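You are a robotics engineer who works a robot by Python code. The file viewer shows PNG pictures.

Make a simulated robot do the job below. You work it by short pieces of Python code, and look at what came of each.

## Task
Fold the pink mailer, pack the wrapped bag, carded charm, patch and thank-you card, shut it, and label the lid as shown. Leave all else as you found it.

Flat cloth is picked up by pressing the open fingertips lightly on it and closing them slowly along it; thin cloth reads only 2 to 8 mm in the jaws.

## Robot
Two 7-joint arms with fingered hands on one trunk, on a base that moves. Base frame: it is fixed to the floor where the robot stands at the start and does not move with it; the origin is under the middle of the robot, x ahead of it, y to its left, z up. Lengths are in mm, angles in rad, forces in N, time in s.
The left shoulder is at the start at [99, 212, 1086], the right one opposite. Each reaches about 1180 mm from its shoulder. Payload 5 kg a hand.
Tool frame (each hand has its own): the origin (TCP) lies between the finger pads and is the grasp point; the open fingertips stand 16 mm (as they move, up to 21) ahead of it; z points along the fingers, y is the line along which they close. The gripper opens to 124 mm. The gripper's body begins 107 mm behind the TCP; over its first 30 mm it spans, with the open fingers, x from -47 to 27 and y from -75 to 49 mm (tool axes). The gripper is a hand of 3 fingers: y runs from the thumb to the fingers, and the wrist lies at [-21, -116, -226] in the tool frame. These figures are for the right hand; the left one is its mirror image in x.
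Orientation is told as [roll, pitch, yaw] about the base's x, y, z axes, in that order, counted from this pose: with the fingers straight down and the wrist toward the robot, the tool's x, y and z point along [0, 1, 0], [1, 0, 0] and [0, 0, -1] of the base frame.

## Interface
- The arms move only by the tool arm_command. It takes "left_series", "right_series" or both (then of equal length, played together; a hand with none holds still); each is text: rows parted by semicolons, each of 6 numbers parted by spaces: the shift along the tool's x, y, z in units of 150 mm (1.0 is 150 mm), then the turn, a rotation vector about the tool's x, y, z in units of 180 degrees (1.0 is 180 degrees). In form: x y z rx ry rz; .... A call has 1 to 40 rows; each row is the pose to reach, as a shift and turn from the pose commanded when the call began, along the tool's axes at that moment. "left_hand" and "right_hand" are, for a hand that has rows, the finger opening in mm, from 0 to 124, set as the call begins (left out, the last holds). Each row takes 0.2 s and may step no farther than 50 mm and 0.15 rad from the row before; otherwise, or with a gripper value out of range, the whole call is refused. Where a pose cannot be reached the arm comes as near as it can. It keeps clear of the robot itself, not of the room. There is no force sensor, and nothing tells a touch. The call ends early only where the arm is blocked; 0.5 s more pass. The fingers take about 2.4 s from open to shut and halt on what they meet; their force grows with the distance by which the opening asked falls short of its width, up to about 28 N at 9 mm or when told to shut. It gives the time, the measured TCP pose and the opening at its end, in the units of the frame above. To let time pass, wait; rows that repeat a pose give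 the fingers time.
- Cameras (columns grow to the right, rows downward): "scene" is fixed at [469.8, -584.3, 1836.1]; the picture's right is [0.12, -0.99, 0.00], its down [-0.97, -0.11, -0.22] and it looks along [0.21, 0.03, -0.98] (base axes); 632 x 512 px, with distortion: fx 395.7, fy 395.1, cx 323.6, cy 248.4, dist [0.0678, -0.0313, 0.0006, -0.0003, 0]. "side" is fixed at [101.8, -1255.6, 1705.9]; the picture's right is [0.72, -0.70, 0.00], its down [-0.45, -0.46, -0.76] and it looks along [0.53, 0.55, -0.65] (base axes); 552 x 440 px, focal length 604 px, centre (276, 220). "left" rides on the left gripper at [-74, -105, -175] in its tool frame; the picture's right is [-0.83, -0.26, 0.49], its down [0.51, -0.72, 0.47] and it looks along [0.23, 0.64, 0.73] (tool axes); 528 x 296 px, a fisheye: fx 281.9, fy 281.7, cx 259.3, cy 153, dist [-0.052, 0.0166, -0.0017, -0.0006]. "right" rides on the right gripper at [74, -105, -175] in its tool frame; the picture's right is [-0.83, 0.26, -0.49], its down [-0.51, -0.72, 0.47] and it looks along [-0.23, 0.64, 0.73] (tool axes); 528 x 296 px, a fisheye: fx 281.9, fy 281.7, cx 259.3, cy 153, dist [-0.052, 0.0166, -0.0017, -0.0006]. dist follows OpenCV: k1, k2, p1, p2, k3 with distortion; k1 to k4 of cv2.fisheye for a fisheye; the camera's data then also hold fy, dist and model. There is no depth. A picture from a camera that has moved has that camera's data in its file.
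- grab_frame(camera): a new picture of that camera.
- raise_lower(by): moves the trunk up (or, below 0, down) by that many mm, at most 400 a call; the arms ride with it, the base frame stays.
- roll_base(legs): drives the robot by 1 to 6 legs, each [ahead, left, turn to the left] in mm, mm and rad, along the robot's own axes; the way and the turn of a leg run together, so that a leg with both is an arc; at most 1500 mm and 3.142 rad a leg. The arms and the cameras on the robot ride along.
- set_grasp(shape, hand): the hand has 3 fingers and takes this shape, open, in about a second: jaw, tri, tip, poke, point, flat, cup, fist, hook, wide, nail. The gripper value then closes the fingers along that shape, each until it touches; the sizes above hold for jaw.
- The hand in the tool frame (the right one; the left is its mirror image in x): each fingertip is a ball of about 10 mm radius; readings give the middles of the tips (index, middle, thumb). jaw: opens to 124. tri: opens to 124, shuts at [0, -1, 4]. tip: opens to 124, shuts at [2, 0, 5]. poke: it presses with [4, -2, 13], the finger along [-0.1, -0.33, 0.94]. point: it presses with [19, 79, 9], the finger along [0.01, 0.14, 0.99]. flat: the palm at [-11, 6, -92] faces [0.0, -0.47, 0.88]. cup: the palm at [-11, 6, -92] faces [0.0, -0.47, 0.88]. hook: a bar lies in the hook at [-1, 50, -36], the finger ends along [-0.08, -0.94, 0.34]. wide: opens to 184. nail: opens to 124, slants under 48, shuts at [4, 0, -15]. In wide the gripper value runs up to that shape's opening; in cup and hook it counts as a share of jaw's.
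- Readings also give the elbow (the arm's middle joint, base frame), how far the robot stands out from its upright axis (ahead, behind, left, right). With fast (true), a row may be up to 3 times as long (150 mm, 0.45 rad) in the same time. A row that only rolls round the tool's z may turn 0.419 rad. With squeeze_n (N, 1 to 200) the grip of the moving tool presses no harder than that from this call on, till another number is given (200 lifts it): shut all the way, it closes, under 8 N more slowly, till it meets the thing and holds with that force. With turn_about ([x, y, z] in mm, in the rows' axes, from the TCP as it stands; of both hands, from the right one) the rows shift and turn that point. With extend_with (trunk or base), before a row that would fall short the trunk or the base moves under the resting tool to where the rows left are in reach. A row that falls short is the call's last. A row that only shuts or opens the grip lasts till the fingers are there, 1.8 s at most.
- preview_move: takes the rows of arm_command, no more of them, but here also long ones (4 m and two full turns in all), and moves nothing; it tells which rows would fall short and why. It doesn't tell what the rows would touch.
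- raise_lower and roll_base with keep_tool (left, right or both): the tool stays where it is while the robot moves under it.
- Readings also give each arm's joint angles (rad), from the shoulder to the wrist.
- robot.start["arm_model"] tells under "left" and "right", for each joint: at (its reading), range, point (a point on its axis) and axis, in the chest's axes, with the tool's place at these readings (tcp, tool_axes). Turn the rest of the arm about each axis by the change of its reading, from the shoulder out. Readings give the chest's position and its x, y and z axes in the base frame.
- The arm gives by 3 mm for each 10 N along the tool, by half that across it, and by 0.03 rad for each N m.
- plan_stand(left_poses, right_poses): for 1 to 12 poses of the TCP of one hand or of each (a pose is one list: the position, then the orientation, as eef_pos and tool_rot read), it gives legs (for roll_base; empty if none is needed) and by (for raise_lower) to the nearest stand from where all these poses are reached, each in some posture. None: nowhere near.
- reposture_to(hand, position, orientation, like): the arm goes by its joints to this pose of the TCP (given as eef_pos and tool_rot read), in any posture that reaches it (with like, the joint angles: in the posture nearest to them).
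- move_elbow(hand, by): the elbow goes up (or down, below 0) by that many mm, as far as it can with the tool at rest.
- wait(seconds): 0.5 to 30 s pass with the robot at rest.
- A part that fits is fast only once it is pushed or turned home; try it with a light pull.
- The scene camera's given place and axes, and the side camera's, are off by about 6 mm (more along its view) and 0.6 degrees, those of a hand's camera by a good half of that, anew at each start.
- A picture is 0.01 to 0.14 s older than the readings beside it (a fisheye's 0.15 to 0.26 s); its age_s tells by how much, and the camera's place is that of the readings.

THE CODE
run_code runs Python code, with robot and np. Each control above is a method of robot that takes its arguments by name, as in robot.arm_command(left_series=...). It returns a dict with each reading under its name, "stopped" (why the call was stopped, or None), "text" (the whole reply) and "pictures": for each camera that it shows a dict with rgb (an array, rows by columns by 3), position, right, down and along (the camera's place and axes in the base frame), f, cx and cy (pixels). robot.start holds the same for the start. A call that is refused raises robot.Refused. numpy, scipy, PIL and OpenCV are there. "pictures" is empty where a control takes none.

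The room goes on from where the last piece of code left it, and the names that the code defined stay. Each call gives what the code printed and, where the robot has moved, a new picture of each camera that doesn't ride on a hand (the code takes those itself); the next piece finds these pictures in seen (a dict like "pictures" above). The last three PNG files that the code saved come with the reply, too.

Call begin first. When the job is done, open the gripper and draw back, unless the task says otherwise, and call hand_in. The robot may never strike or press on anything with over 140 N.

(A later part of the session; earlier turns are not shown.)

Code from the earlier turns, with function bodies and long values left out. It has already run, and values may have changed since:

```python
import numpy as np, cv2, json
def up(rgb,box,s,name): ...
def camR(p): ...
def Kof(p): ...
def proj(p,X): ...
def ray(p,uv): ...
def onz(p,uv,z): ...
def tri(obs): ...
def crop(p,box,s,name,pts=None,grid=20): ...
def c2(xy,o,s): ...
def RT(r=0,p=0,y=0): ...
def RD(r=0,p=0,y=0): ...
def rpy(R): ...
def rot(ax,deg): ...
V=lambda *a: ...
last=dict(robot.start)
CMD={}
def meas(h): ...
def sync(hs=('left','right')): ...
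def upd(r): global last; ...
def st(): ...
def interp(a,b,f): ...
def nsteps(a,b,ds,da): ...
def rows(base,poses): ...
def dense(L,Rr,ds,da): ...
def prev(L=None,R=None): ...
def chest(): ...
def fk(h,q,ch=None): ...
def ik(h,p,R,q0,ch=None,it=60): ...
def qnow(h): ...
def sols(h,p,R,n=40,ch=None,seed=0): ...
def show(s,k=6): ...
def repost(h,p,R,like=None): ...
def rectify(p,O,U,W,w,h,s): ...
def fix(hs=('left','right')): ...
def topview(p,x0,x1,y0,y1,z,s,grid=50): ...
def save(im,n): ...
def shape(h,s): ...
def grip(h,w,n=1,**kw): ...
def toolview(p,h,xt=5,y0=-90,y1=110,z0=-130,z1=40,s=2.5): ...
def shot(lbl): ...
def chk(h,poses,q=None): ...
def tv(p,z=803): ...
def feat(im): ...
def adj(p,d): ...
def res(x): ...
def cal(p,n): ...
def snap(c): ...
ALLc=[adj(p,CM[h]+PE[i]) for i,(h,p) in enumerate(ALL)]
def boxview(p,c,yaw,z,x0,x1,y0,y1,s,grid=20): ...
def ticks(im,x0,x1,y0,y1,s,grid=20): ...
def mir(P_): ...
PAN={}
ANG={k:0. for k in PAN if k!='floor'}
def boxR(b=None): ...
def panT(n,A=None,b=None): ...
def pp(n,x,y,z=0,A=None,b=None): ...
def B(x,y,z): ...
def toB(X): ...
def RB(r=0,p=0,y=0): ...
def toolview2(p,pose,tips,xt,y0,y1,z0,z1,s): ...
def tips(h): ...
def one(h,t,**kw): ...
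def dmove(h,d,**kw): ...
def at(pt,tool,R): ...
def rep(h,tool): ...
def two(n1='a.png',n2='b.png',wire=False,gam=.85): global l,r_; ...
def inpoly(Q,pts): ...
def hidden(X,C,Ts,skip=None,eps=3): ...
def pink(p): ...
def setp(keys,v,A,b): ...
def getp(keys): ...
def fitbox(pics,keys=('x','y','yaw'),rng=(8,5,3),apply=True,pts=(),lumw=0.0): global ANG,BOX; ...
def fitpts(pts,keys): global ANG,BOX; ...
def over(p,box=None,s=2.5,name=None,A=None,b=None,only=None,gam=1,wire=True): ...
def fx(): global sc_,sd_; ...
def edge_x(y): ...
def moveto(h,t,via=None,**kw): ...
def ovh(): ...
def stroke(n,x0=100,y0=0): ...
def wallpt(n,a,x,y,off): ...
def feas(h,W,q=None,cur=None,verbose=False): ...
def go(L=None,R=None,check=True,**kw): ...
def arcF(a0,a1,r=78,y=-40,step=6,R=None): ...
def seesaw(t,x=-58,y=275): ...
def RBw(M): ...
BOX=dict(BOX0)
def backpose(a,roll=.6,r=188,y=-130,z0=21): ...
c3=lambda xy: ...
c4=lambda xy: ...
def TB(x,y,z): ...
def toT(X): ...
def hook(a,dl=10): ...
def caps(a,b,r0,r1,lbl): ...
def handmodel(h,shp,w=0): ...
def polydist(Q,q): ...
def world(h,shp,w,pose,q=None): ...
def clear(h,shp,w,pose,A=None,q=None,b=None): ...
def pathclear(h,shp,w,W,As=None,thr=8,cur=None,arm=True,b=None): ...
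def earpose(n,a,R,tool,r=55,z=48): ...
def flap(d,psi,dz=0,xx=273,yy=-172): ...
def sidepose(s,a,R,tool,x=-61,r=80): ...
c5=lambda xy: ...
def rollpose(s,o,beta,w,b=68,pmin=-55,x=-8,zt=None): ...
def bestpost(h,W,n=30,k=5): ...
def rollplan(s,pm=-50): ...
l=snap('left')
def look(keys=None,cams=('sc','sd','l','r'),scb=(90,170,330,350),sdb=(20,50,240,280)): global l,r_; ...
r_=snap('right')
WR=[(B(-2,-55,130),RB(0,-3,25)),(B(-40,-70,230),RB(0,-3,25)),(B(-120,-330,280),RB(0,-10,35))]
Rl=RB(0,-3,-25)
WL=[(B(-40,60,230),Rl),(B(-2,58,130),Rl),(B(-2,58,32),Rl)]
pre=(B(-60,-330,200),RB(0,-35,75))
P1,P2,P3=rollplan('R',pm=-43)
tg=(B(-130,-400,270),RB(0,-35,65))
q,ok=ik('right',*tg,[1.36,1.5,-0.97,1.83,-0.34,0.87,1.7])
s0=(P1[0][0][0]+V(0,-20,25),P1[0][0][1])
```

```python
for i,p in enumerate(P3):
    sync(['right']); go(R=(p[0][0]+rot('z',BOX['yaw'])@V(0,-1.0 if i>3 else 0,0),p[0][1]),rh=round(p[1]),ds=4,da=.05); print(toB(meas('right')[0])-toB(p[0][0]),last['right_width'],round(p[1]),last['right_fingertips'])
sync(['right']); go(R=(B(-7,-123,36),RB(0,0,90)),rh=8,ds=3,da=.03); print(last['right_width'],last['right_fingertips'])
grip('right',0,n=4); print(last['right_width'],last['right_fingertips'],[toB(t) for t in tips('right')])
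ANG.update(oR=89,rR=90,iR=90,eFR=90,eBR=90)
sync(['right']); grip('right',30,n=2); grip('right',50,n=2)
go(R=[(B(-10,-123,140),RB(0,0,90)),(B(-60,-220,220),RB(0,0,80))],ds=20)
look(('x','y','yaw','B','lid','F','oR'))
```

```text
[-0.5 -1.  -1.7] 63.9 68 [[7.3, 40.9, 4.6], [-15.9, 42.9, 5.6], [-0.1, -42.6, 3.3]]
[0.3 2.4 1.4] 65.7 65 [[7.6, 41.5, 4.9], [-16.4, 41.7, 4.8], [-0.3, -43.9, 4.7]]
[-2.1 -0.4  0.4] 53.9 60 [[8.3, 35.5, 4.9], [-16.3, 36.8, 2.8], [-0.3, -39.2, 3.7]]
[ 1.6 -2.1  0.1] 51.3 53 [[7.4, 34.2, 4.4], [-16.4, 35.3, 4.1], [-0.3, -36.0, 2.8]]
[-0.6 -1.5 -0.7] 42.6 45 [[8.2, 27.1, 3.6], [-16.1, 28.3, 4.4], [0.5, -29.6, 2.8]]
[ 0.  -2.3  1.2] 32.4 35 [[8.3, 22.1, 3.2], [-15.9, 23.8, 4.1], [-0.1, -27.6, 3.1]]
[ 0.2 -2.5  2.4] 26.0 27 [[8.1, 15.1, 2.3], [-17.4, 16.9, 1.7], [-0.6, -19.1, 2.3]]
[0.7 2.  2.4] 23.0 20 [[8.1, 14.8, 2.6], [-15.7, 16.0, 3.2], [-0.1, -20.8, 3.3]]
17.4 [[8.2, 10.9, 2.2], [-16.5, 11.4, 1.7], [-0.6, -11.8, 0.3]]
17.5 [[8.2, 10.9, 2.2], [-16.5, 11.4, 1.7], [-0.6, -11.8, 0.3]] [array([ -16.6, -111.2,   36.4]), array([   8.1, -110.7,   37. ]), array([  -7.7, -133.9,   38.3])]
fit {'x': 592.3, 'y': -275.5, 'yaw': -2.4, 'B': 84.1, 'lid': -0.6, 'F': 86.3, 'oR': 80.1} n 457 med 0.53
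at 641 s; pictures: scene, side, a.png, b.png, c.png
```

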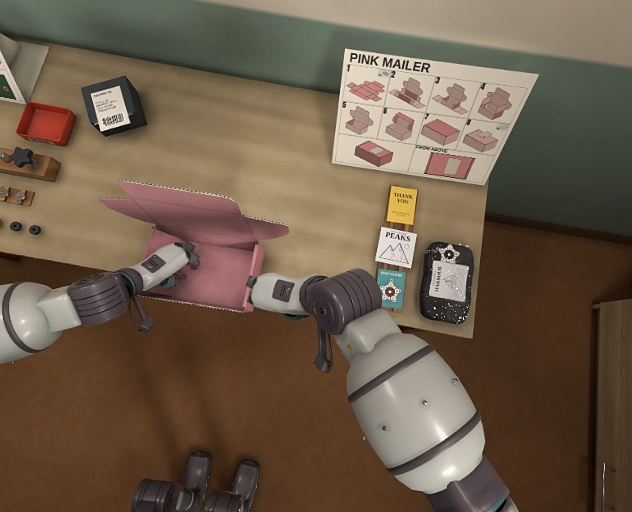

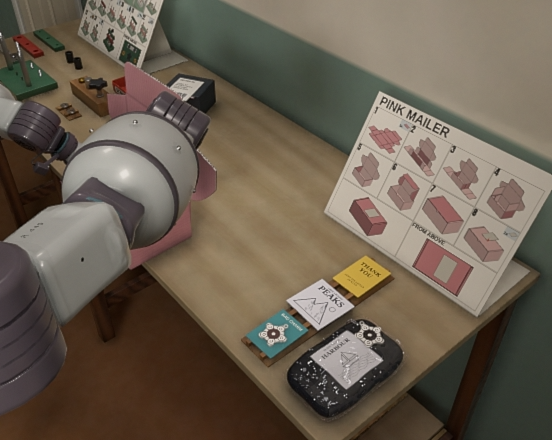

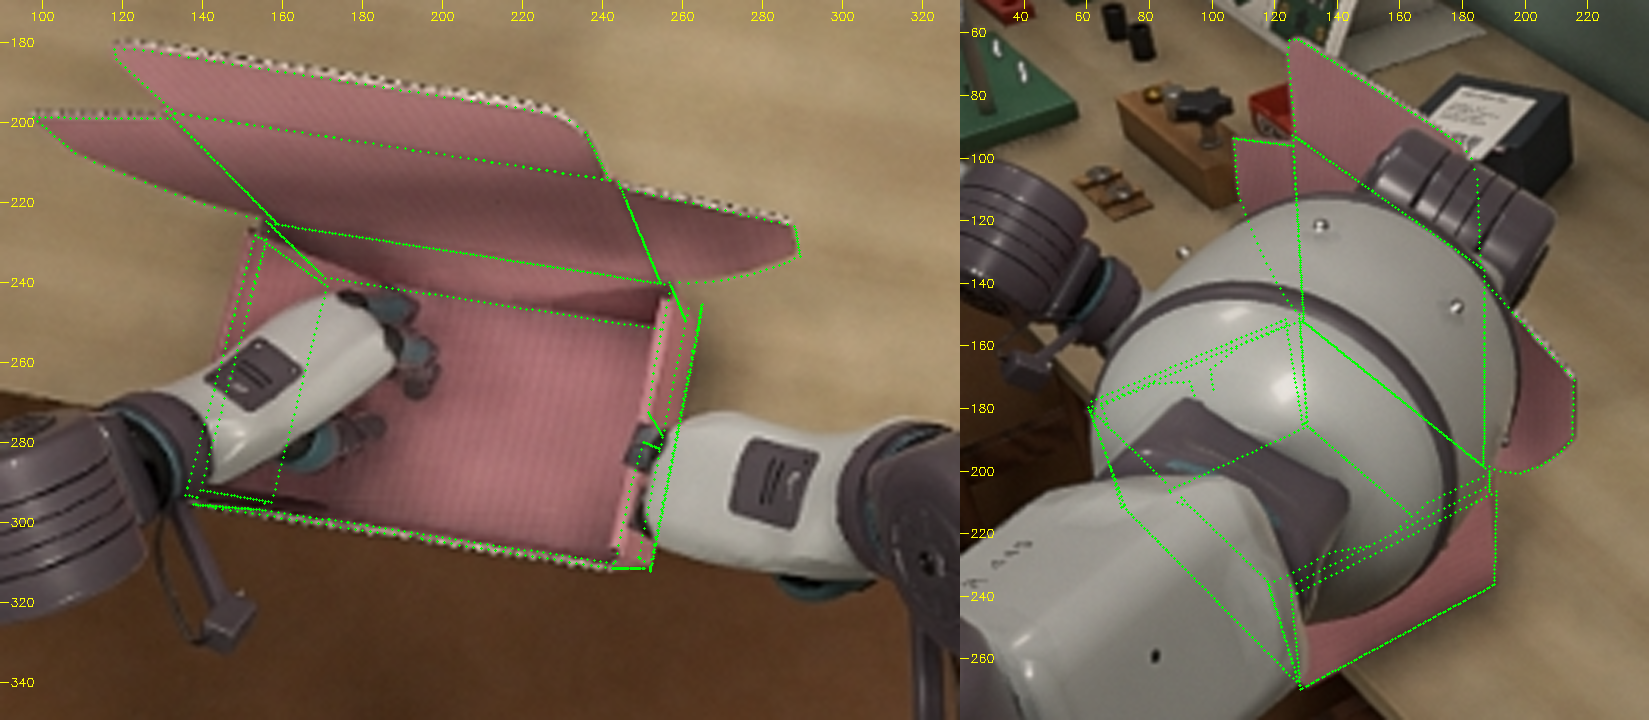

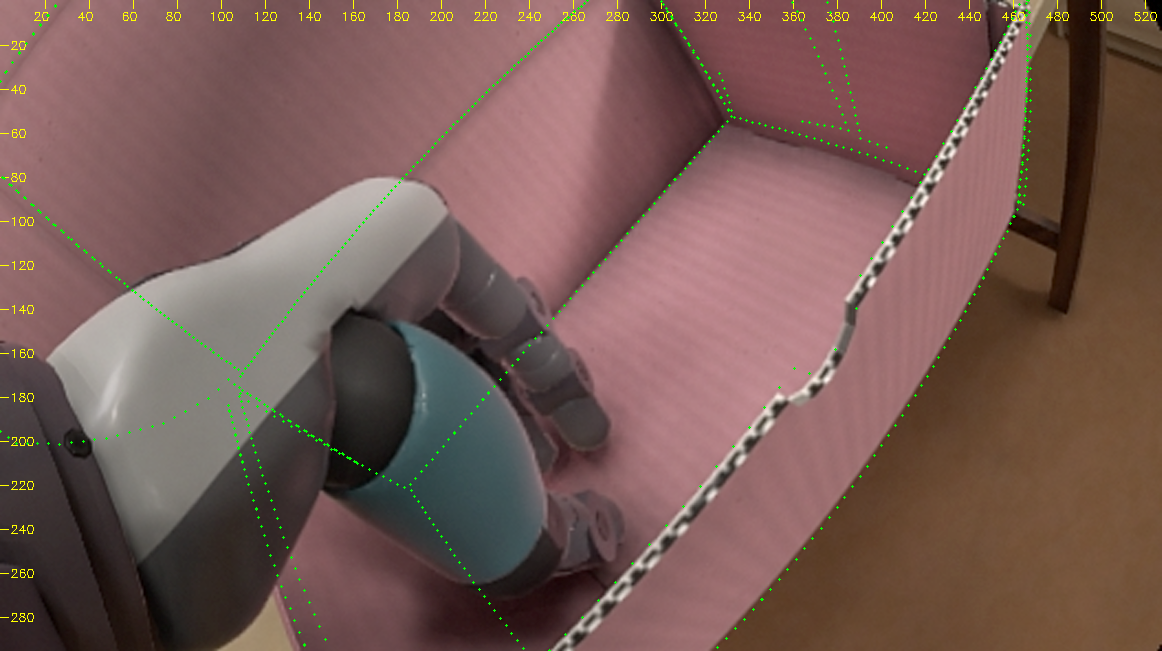

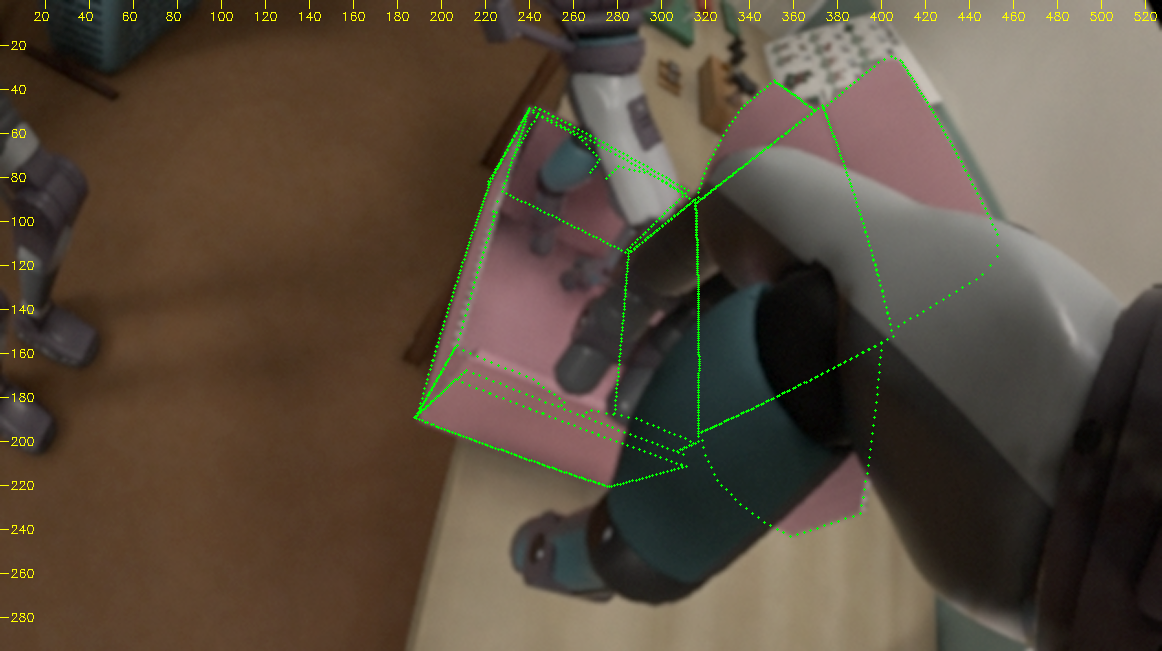

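```python
ANG['oR']=89
print(ANG, BOX)
st()
import inspect
fx()
save(sc_['rgb'],'a.png') if False else None
```

```text
{'F': np.float64(86.31270900890411), 'B': np.float64(84.08359033694065), 'lid': np.float64(-0.5918187608557236), 'tuck': np.float64(2.4587051295157547), 'eFL': 90, 'eBL': 90, 'dL': np.float64(-0.27733003478071394), 'oL': 89, 'rL': 90, 'iL': 90, 'eFR': 90, 'eBR': 90, 'dR': np.float64(-3.5186068082393613), 'oR': 89, 'rR': 90, 'iR': 90} {'c': array([ 592.3, -275.5,  801. ]), 'yaw': np.float64(-2.426044388455026), 'rx': 0.0, 'ry': 0}
left [ 595.1 -216.6  820. ] [ -0.1  -2.6 -27.4] w 17.9 jaw err [0.6 0.1 7.2] 0.4
right [ 526.  -493.  1011.7] [ 0.2  0.1 77.6] w 48.2 jaw err [ 2.2 -1.3 -8.1] 0.3
t 640.9 stopped None
at 641 s; pictures: none, as the robot has not moved
```

```python
from PIL import Image
Image.fromarray(sc_['rgb']).resize((1264,1024),Image.BICUBIC).save('a.png')
Image.fromarray(sd_['rgb']).resize((1104,880),Image.BICUBIC).save('b.png')
```

```text
at 641 s; pictures: a.png, b.png
```

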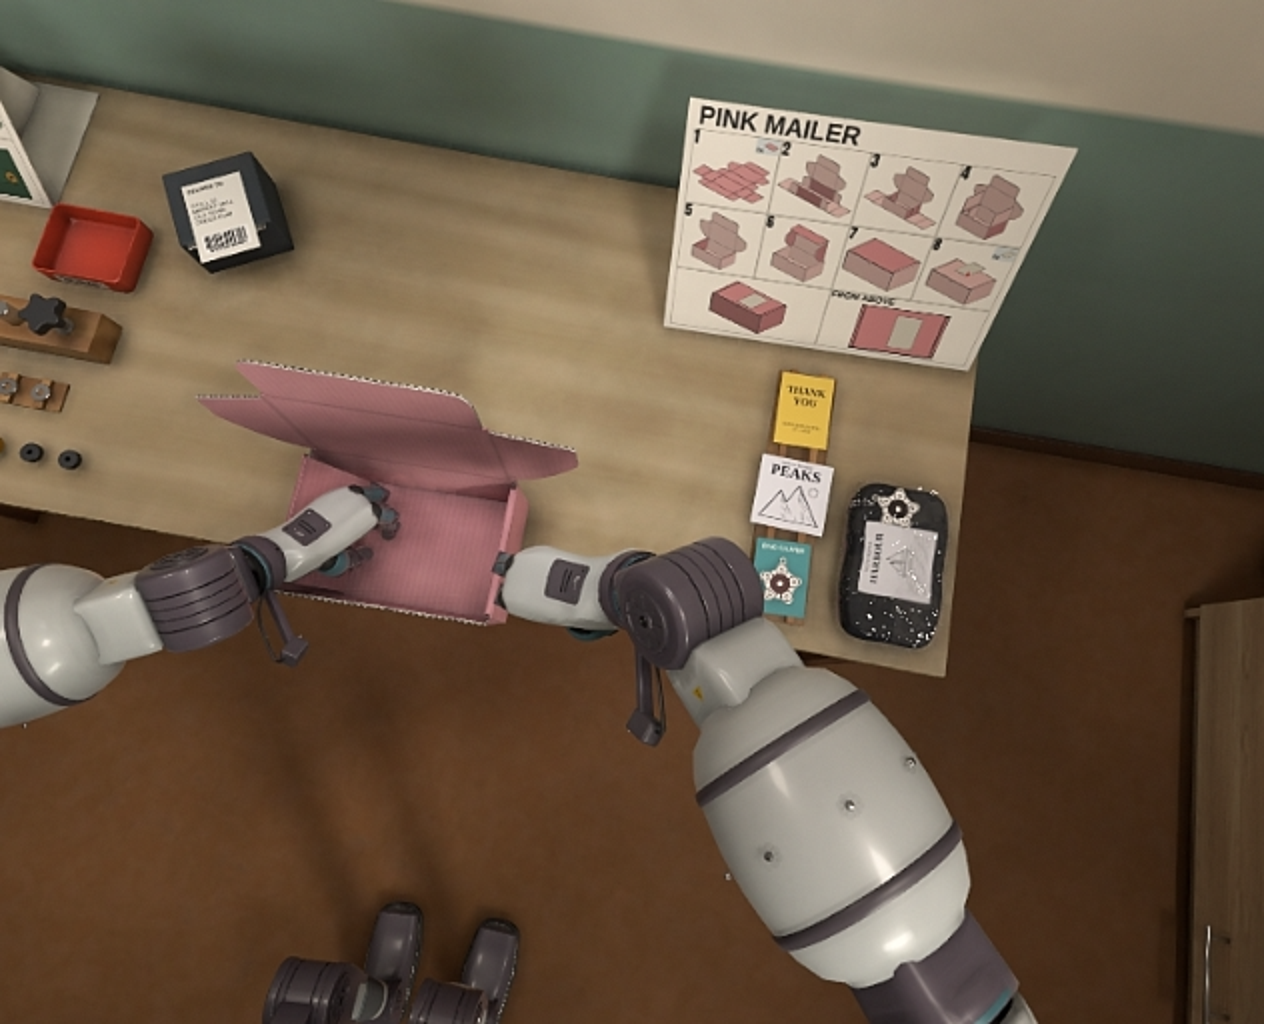

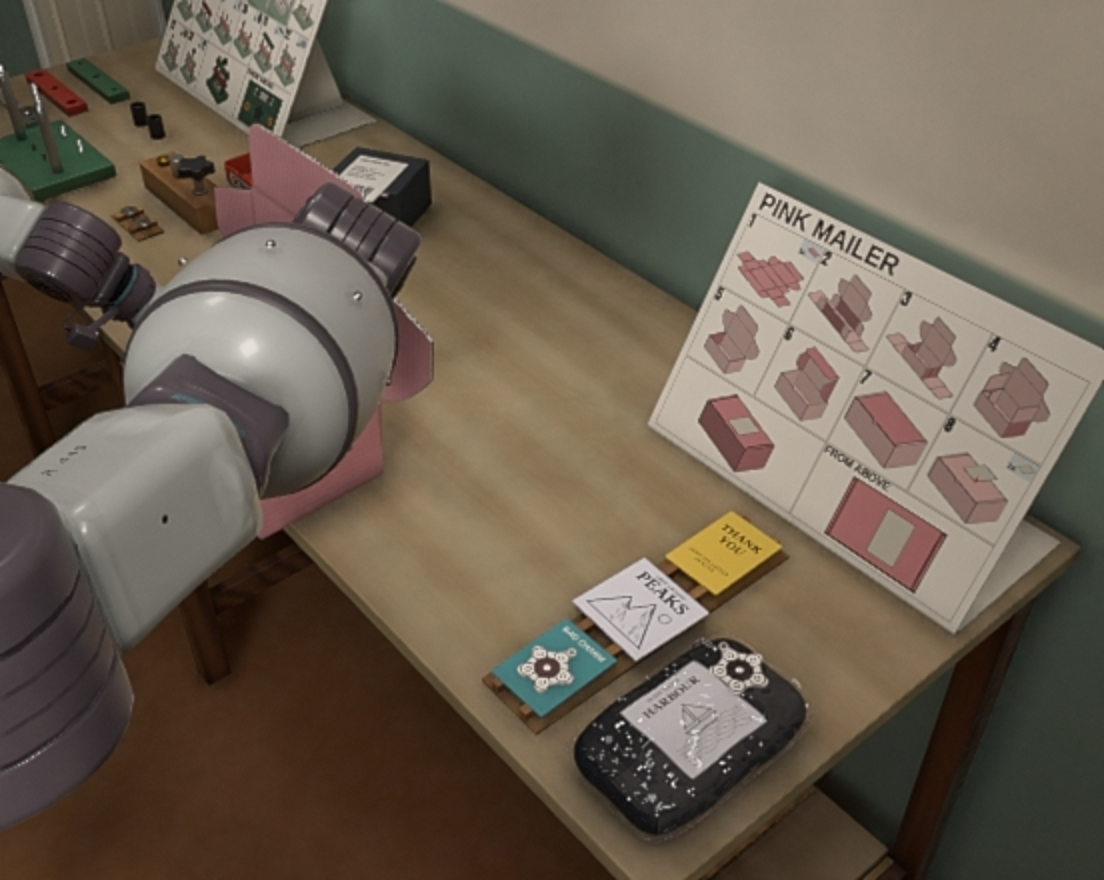

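```python
sync(['right'])
Rr=RB(0,0,88)
W=[(B(-10,-122.7,170),Rr),(B(-10,-122.7,68),Rr)]
pathclear('right','jaw',40,W,thr=15)
dv=rot('z',BOX['yaw'])@V(85,0,0)
print(feas('right',W+[(W[-1][0]+dv,Rr)],verbose=True))
WL=[(B(-2,58,60),RB(0,-3,-25)),(B(-15,58,140),RB(0,-3,-25)),(B(-80,120,230),RB(0,0,-25))]
pathclear('left','jaw',18,WL,thr=15); feas('left',WL,verbose=True)
```

```text
right clear: thumbtip/oR 14@1, thumbtip/rR 14@1
right ok margin 0.53 lowest elbow 1222 [2.15, 0.61, -1.95, 1.27, -0.78, 0.94, 1.92]
True
left clear: thumbtip/floor 8@0, indextip/floor 9@0, middletip/floor 9@0, thumbtip/table 10@0, indextip/table 11@0, middletip/table 11@0
left ok margin 0.37 lowest elbow 1078 [1.94, 0.94, -1.3, 2.15, 1.13, -1.29, 0.8]
at 641 s; pictures: none, as the robot has not moved
```

```python
go(R=W[0],rh=44); fix(['right'])
go(R=W[1])
grip('right',0,n=2,squeeze_n=15)
print(toB(tips('right')[0]),toB(tips('right')[1]),toB(tips('right')[2]))
go(L=WL)
st()
look(('x','y','yaw'))
```

```text
[ -18.7 -110.8   61.6] [   6.6 -108.6   63.2] [ -10.4 -133.8   65.3]
left [ 516.4 -154.7 1029.8] [  0.2  -0.5 -27.2] w 17.3 jaw err [-1.  -2.4  0. ] 0.5
right [ 577.3 -397.3  868.1] [ 0.   0.  85.5] w 3.1 jaw err [0.2 0.4 0.3] 0.1
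t 649.1 stopped None
fit {'x': 588.9, 'y': -268.9, 'yaw': 0.5} n 562 med 0.76
at 649 s; pictures: scene, side, a.png, b.png, c.png
```

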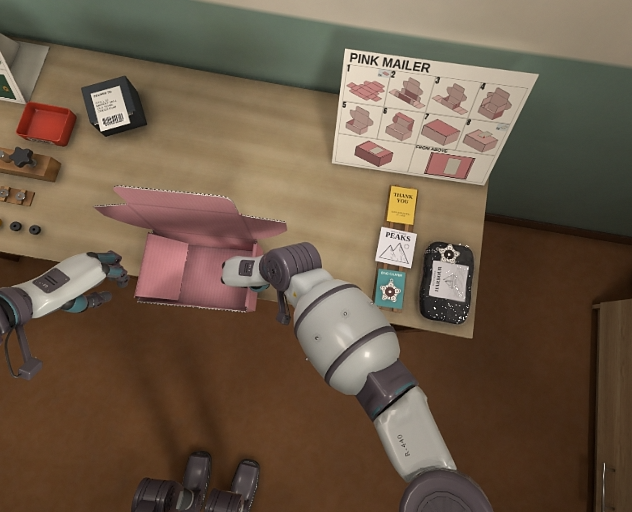

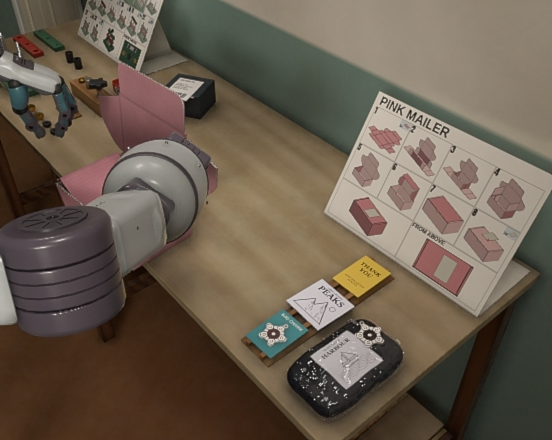

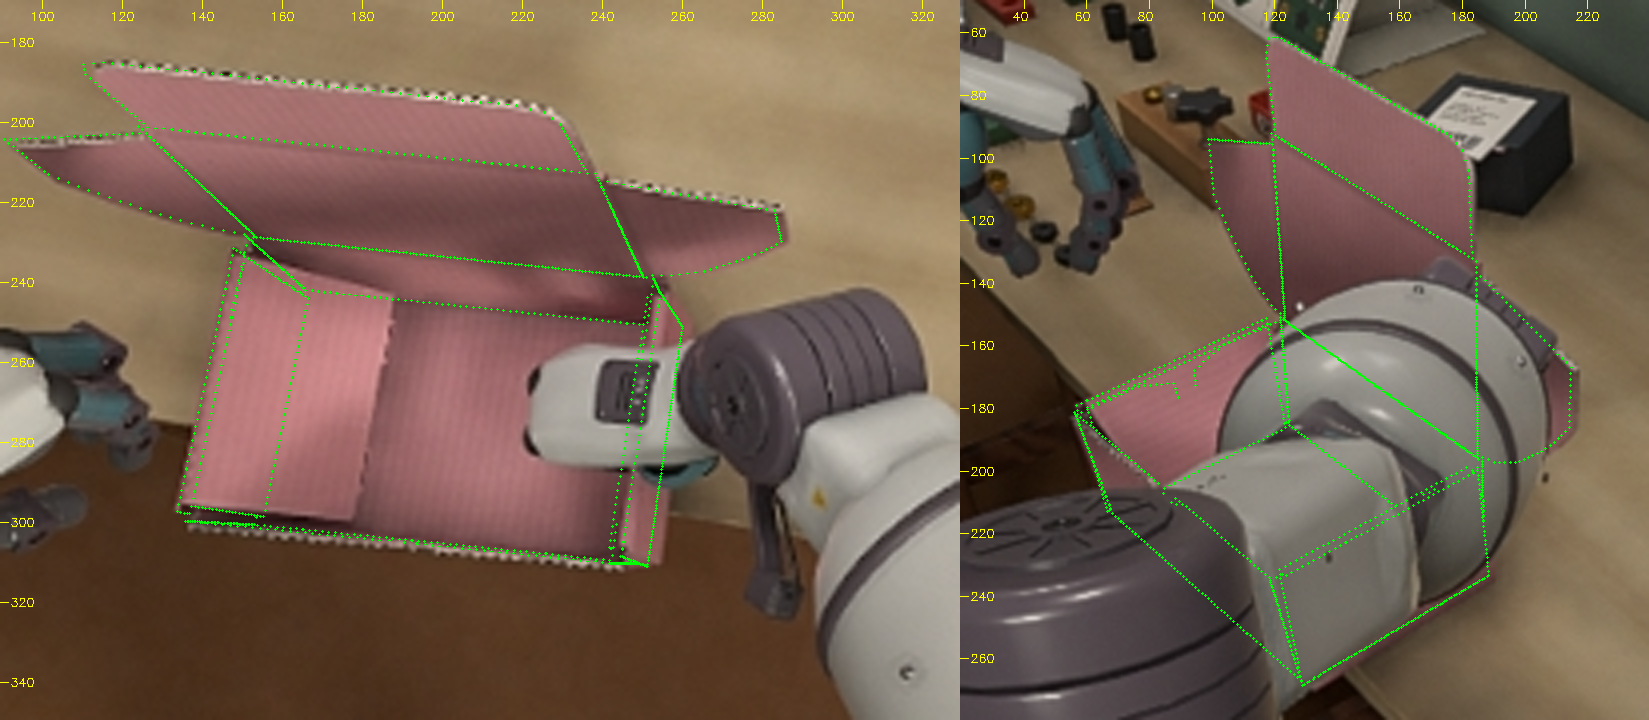

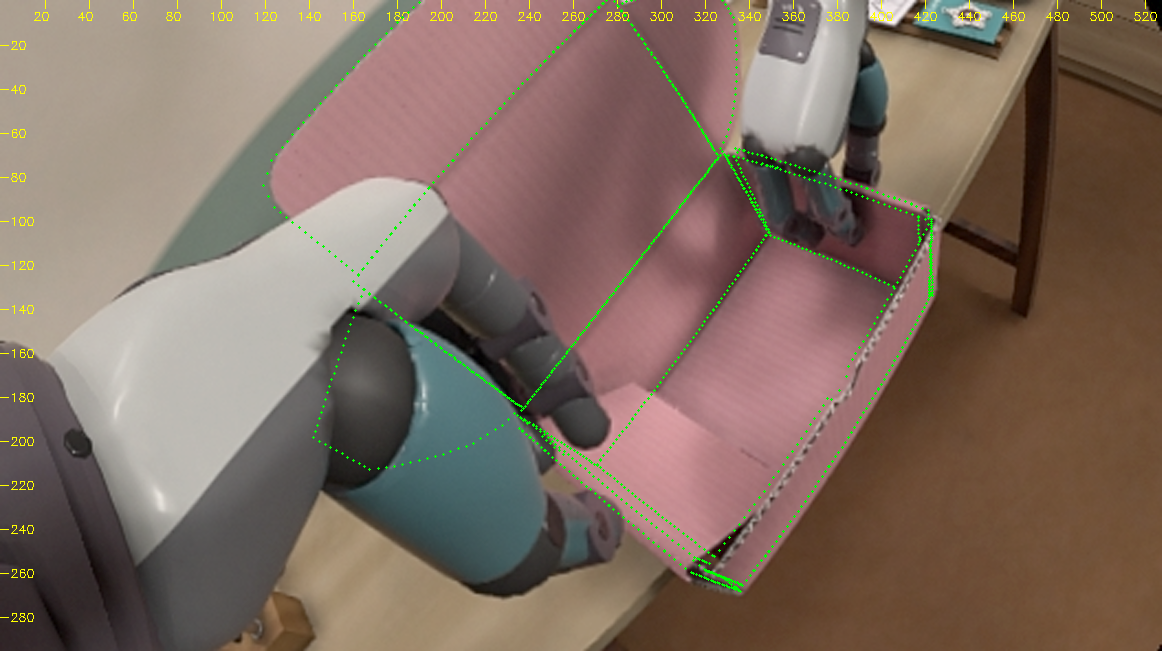

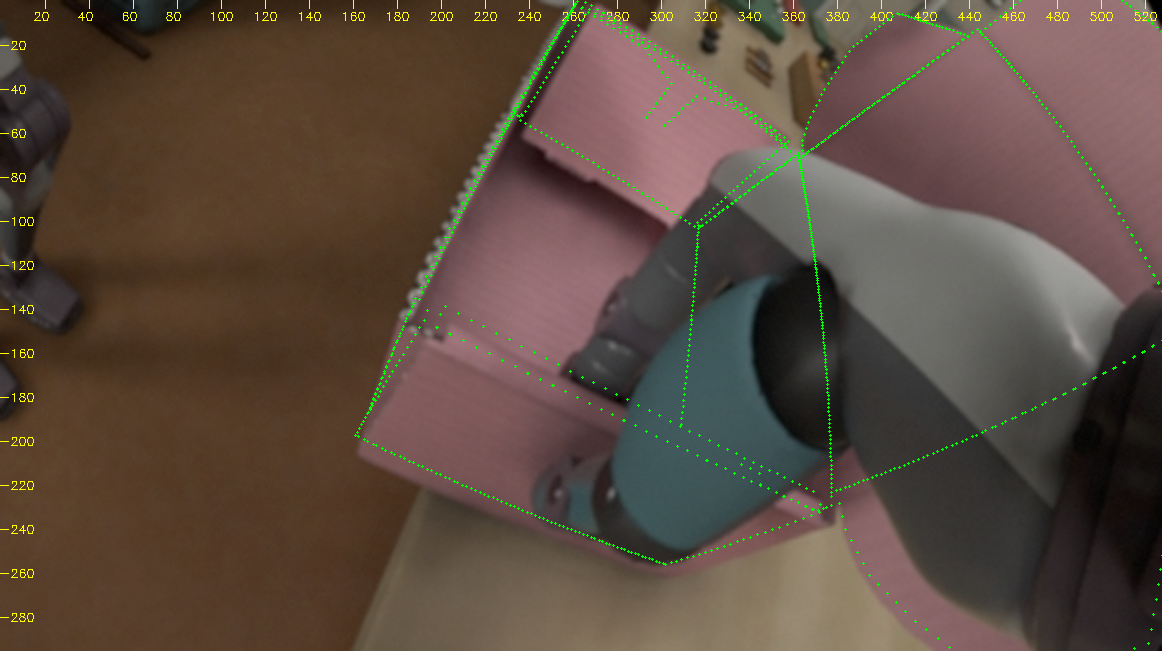

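```python
print(type(ALLc),len(ALLc))
try:
    print([ (type(x), (x[0] if isinstance(x,tuple) else list(x.keys()))) for x in ALLc[-3:]])
except Exception as e: print(e)
print(PAN['oL'],PAN['rL'],PAN['iL'],PAN['eFL'],PAN['eBL'])
a=crop(l,(230,150,390,280),6,None); b=crop(r_,(200,0,360,130),6,None)
save(np.hstack([a,b]),'a.png')
crop(seen['scene'],(120,215,270,320),7,'b.png')
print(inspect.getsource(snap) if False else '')
```

```text
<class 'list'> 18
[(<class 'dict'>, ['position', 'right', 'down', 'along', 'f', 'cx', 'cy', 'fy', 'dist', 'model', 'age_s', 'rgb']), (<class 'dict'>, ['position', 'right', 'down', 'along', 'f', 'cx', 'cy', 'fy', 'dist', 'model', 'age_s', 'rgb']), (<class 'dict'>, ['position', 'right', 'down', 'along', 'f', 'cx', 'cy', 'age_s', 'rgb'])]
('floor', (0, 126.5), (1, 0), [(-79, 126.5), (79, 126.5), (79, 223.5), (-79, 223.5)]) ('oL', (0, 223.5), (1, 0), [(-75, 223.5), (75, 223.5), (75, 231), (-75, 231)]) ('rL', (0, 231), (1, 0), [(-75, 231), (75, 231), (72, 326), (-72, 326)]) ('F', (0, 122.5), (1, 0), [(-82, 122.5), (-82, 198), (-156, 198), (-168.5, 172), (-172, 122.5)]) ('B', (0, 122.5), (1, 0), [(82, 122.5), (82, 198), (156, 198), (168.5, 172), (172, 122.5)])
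at 649 s; pictures: a.png, b.png
```

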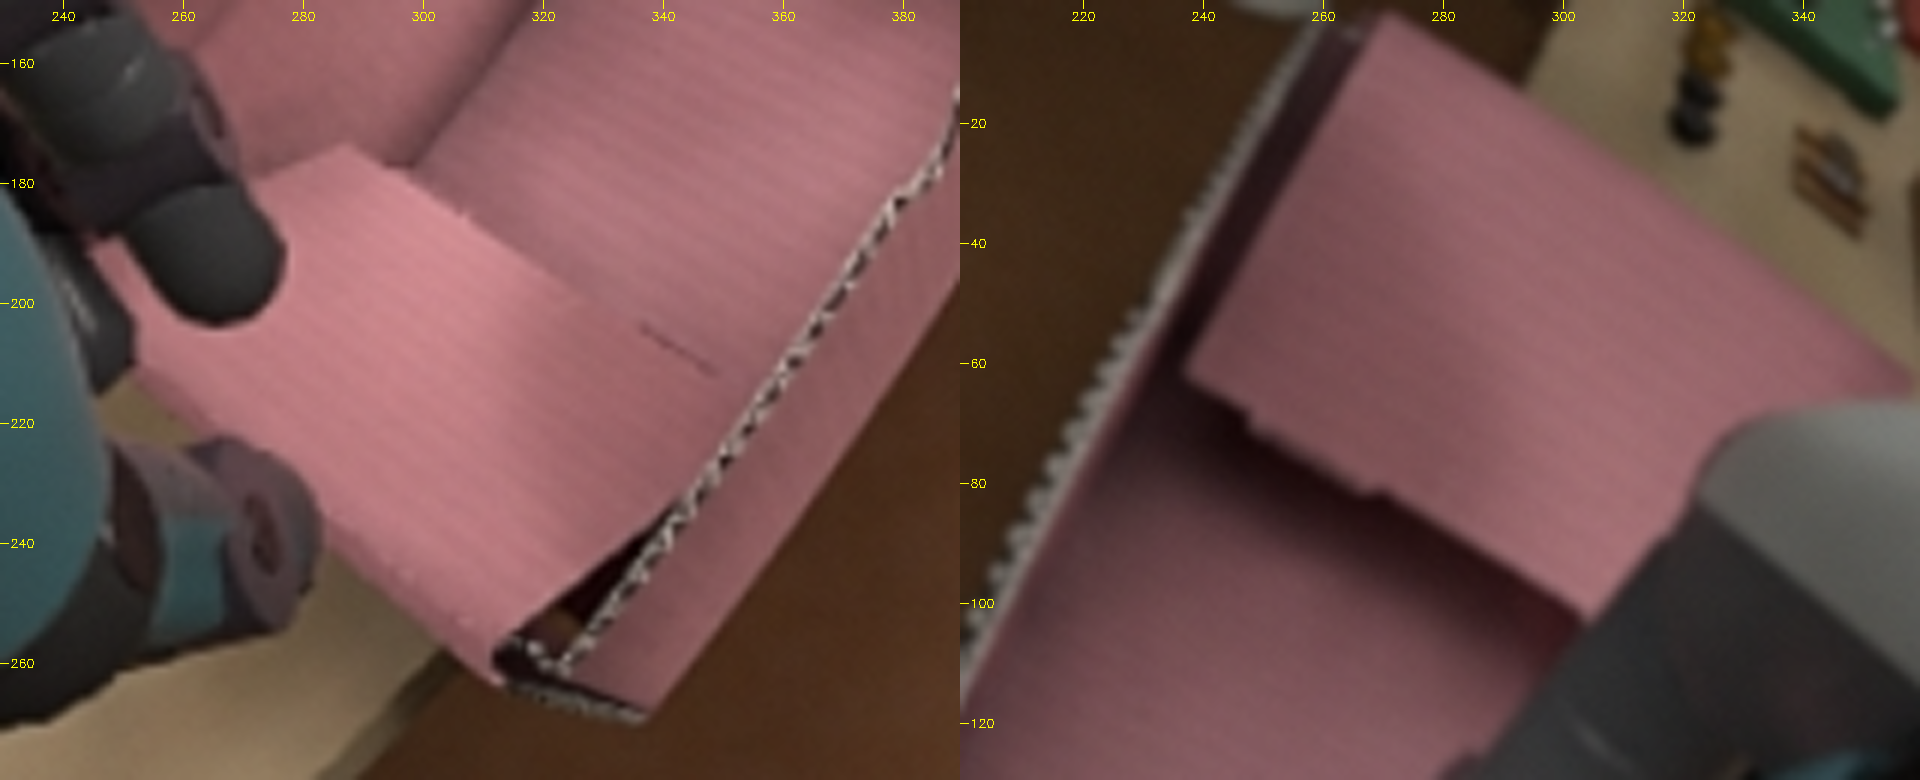

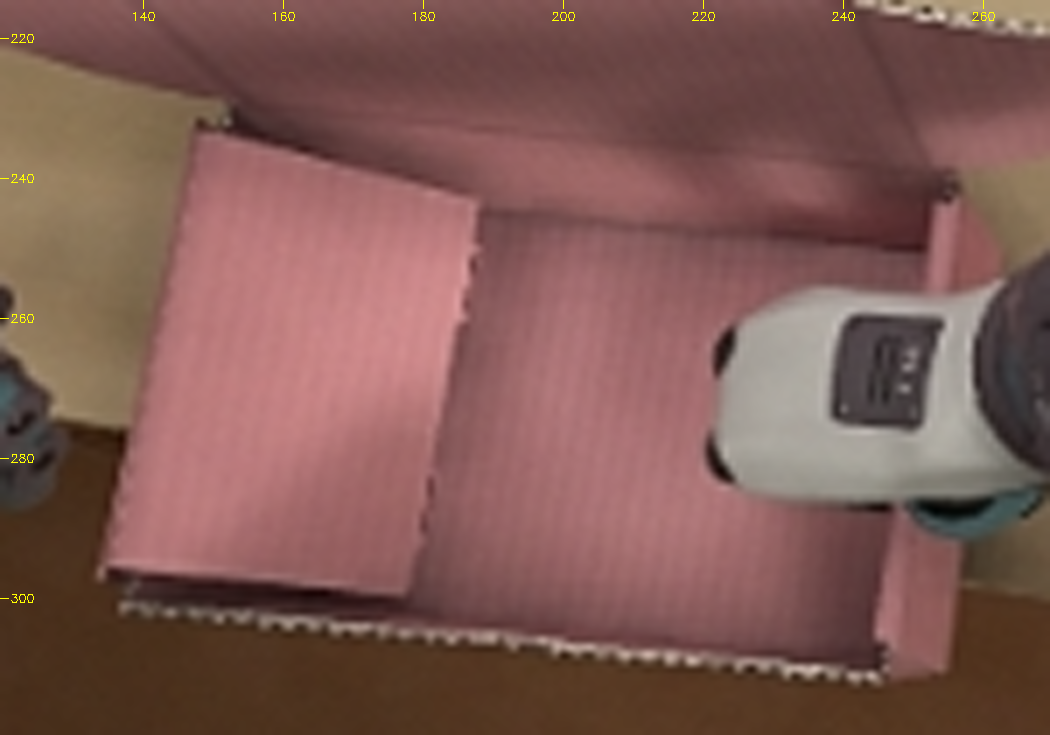

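```python
ANG['iL']=45; ANG['rL']=80
BOX['c'][1]=-273; BOX['yaw']=-1
fitbox([sc_,sd_,l,r_],('x','y','yaw','iL','B','F','oR','oL','lid'),rng=(12,8,5,3),lumw=.3)
fitbox([sc_,sd_,l,r_],('x','y','yaw','iL','B','F','oR','oL','lid','rx','ry'),rng=(5,3),lumw=.3,apply=False)
over(l,None,2.2,'b.png',gam=.8); over(r_,None,2.2,'c.png',gam=.8); over(sc_,(90,170,330,350),4,'a.png')
print(ovh())
```

```text
fit {'x': 588.5, 'y': -274.6, 'yaw': 0.7, 'iL': 56.4, 'B': 85.4, 'F': 87.1, 'oR': 90.3, 'oL': 82.4, 'lid': -2.0} n 832 med 0.72
fit {'x': 588.6, 'y': -273.8, 'yaw': 0.8, 'iL': 56.3, 'B': 85.4, 'F': 86.8, 'oR': 90.2, 'oL': 82.7, 'lid': -1.7, 'rx': 0.4, 'ry': 0.2} n 841 med 0.65
31.285691693839112
at 649 s; pictures: b.png, c.png, a.png
```

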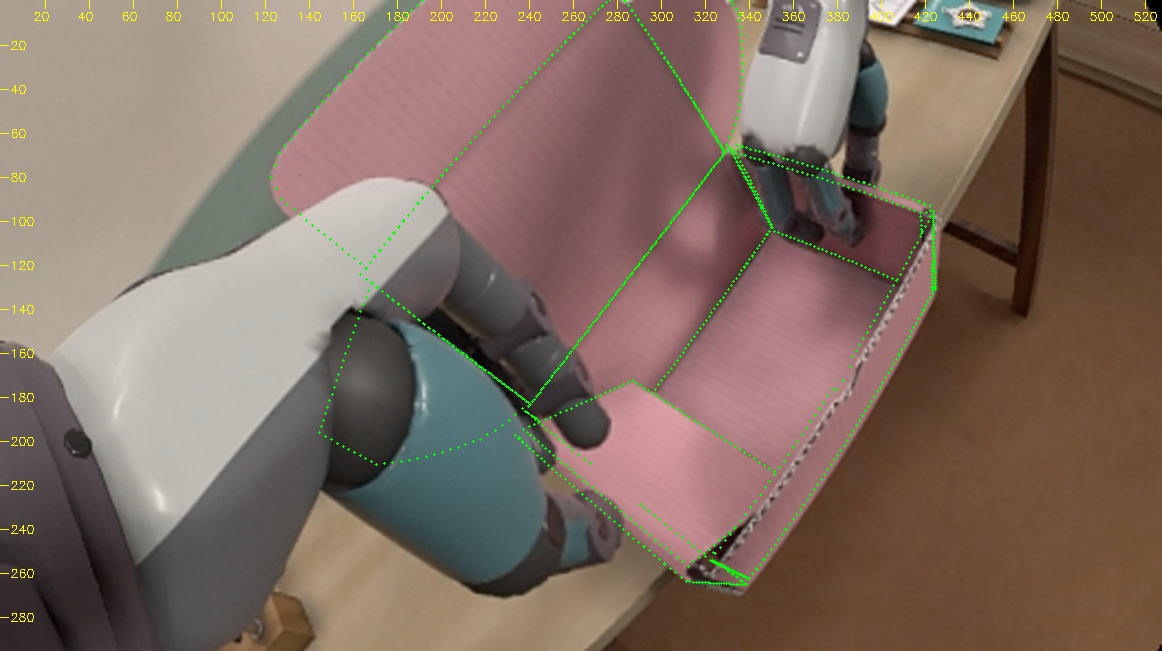

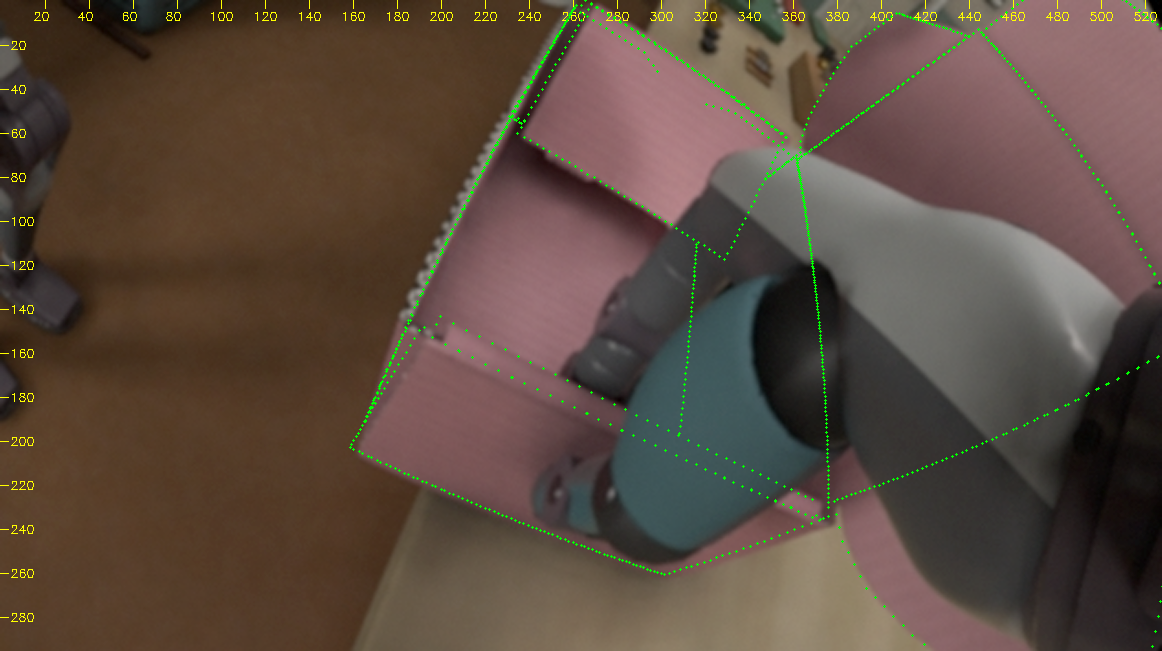

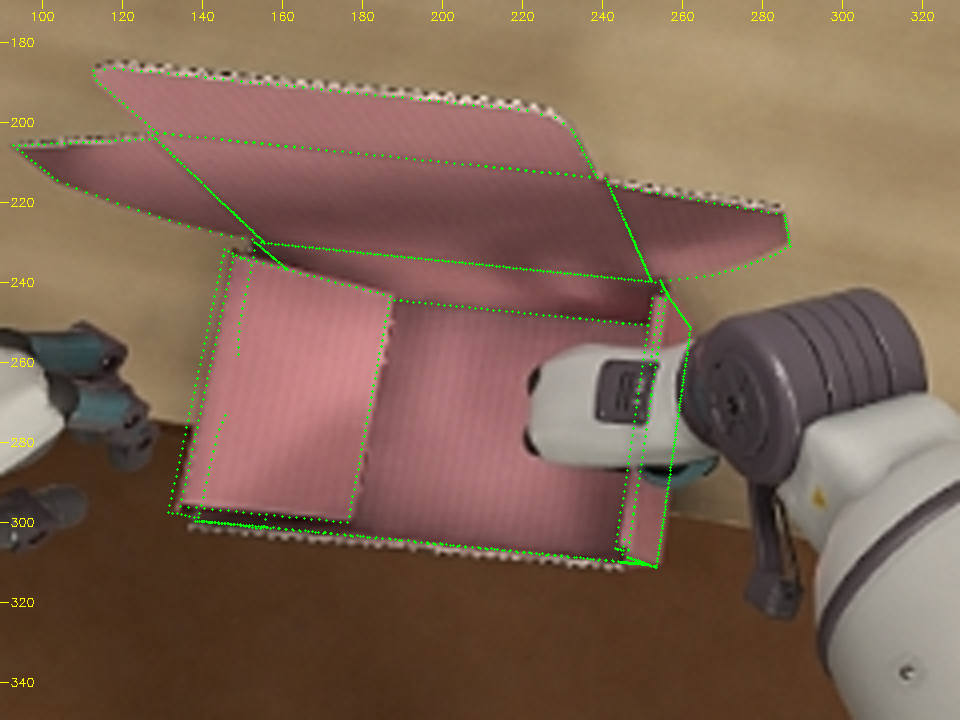

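```python
p0,R0=CMD['right']
Rz=rot('z',-2.5)
go(R=(p0+V(88,-5,0.5),Rz@R0),ds=12)
c_old=BOX['c'].copy()
BOX['c']=p0+V(88,-5,0)+Rz@(c_old-p0); BOX['yaw']+=-2.5
st()
look(('x','y','yaw'))
print(ovh())
```

```text
left [ 516.5 -155.1 1029.9] [  0.2  -0.2 -27.2] w 17.3 jaw err [-0.9 -2.8  0.1] 85.8
right [ 666.9 -401.8  867.3] [ 0.  -0.5 83.4] w 3.5 jaw err [ 1.8  0.9 -1. ] 85.9
t 651.2 stopped None
fit {'x': 678.3, 'y': -279.9, 'yaw': -0.4} n 760 med 0.69
121.36589836406665
at 651 s; pictures: scene, side, a.png, b.png, c.png
```

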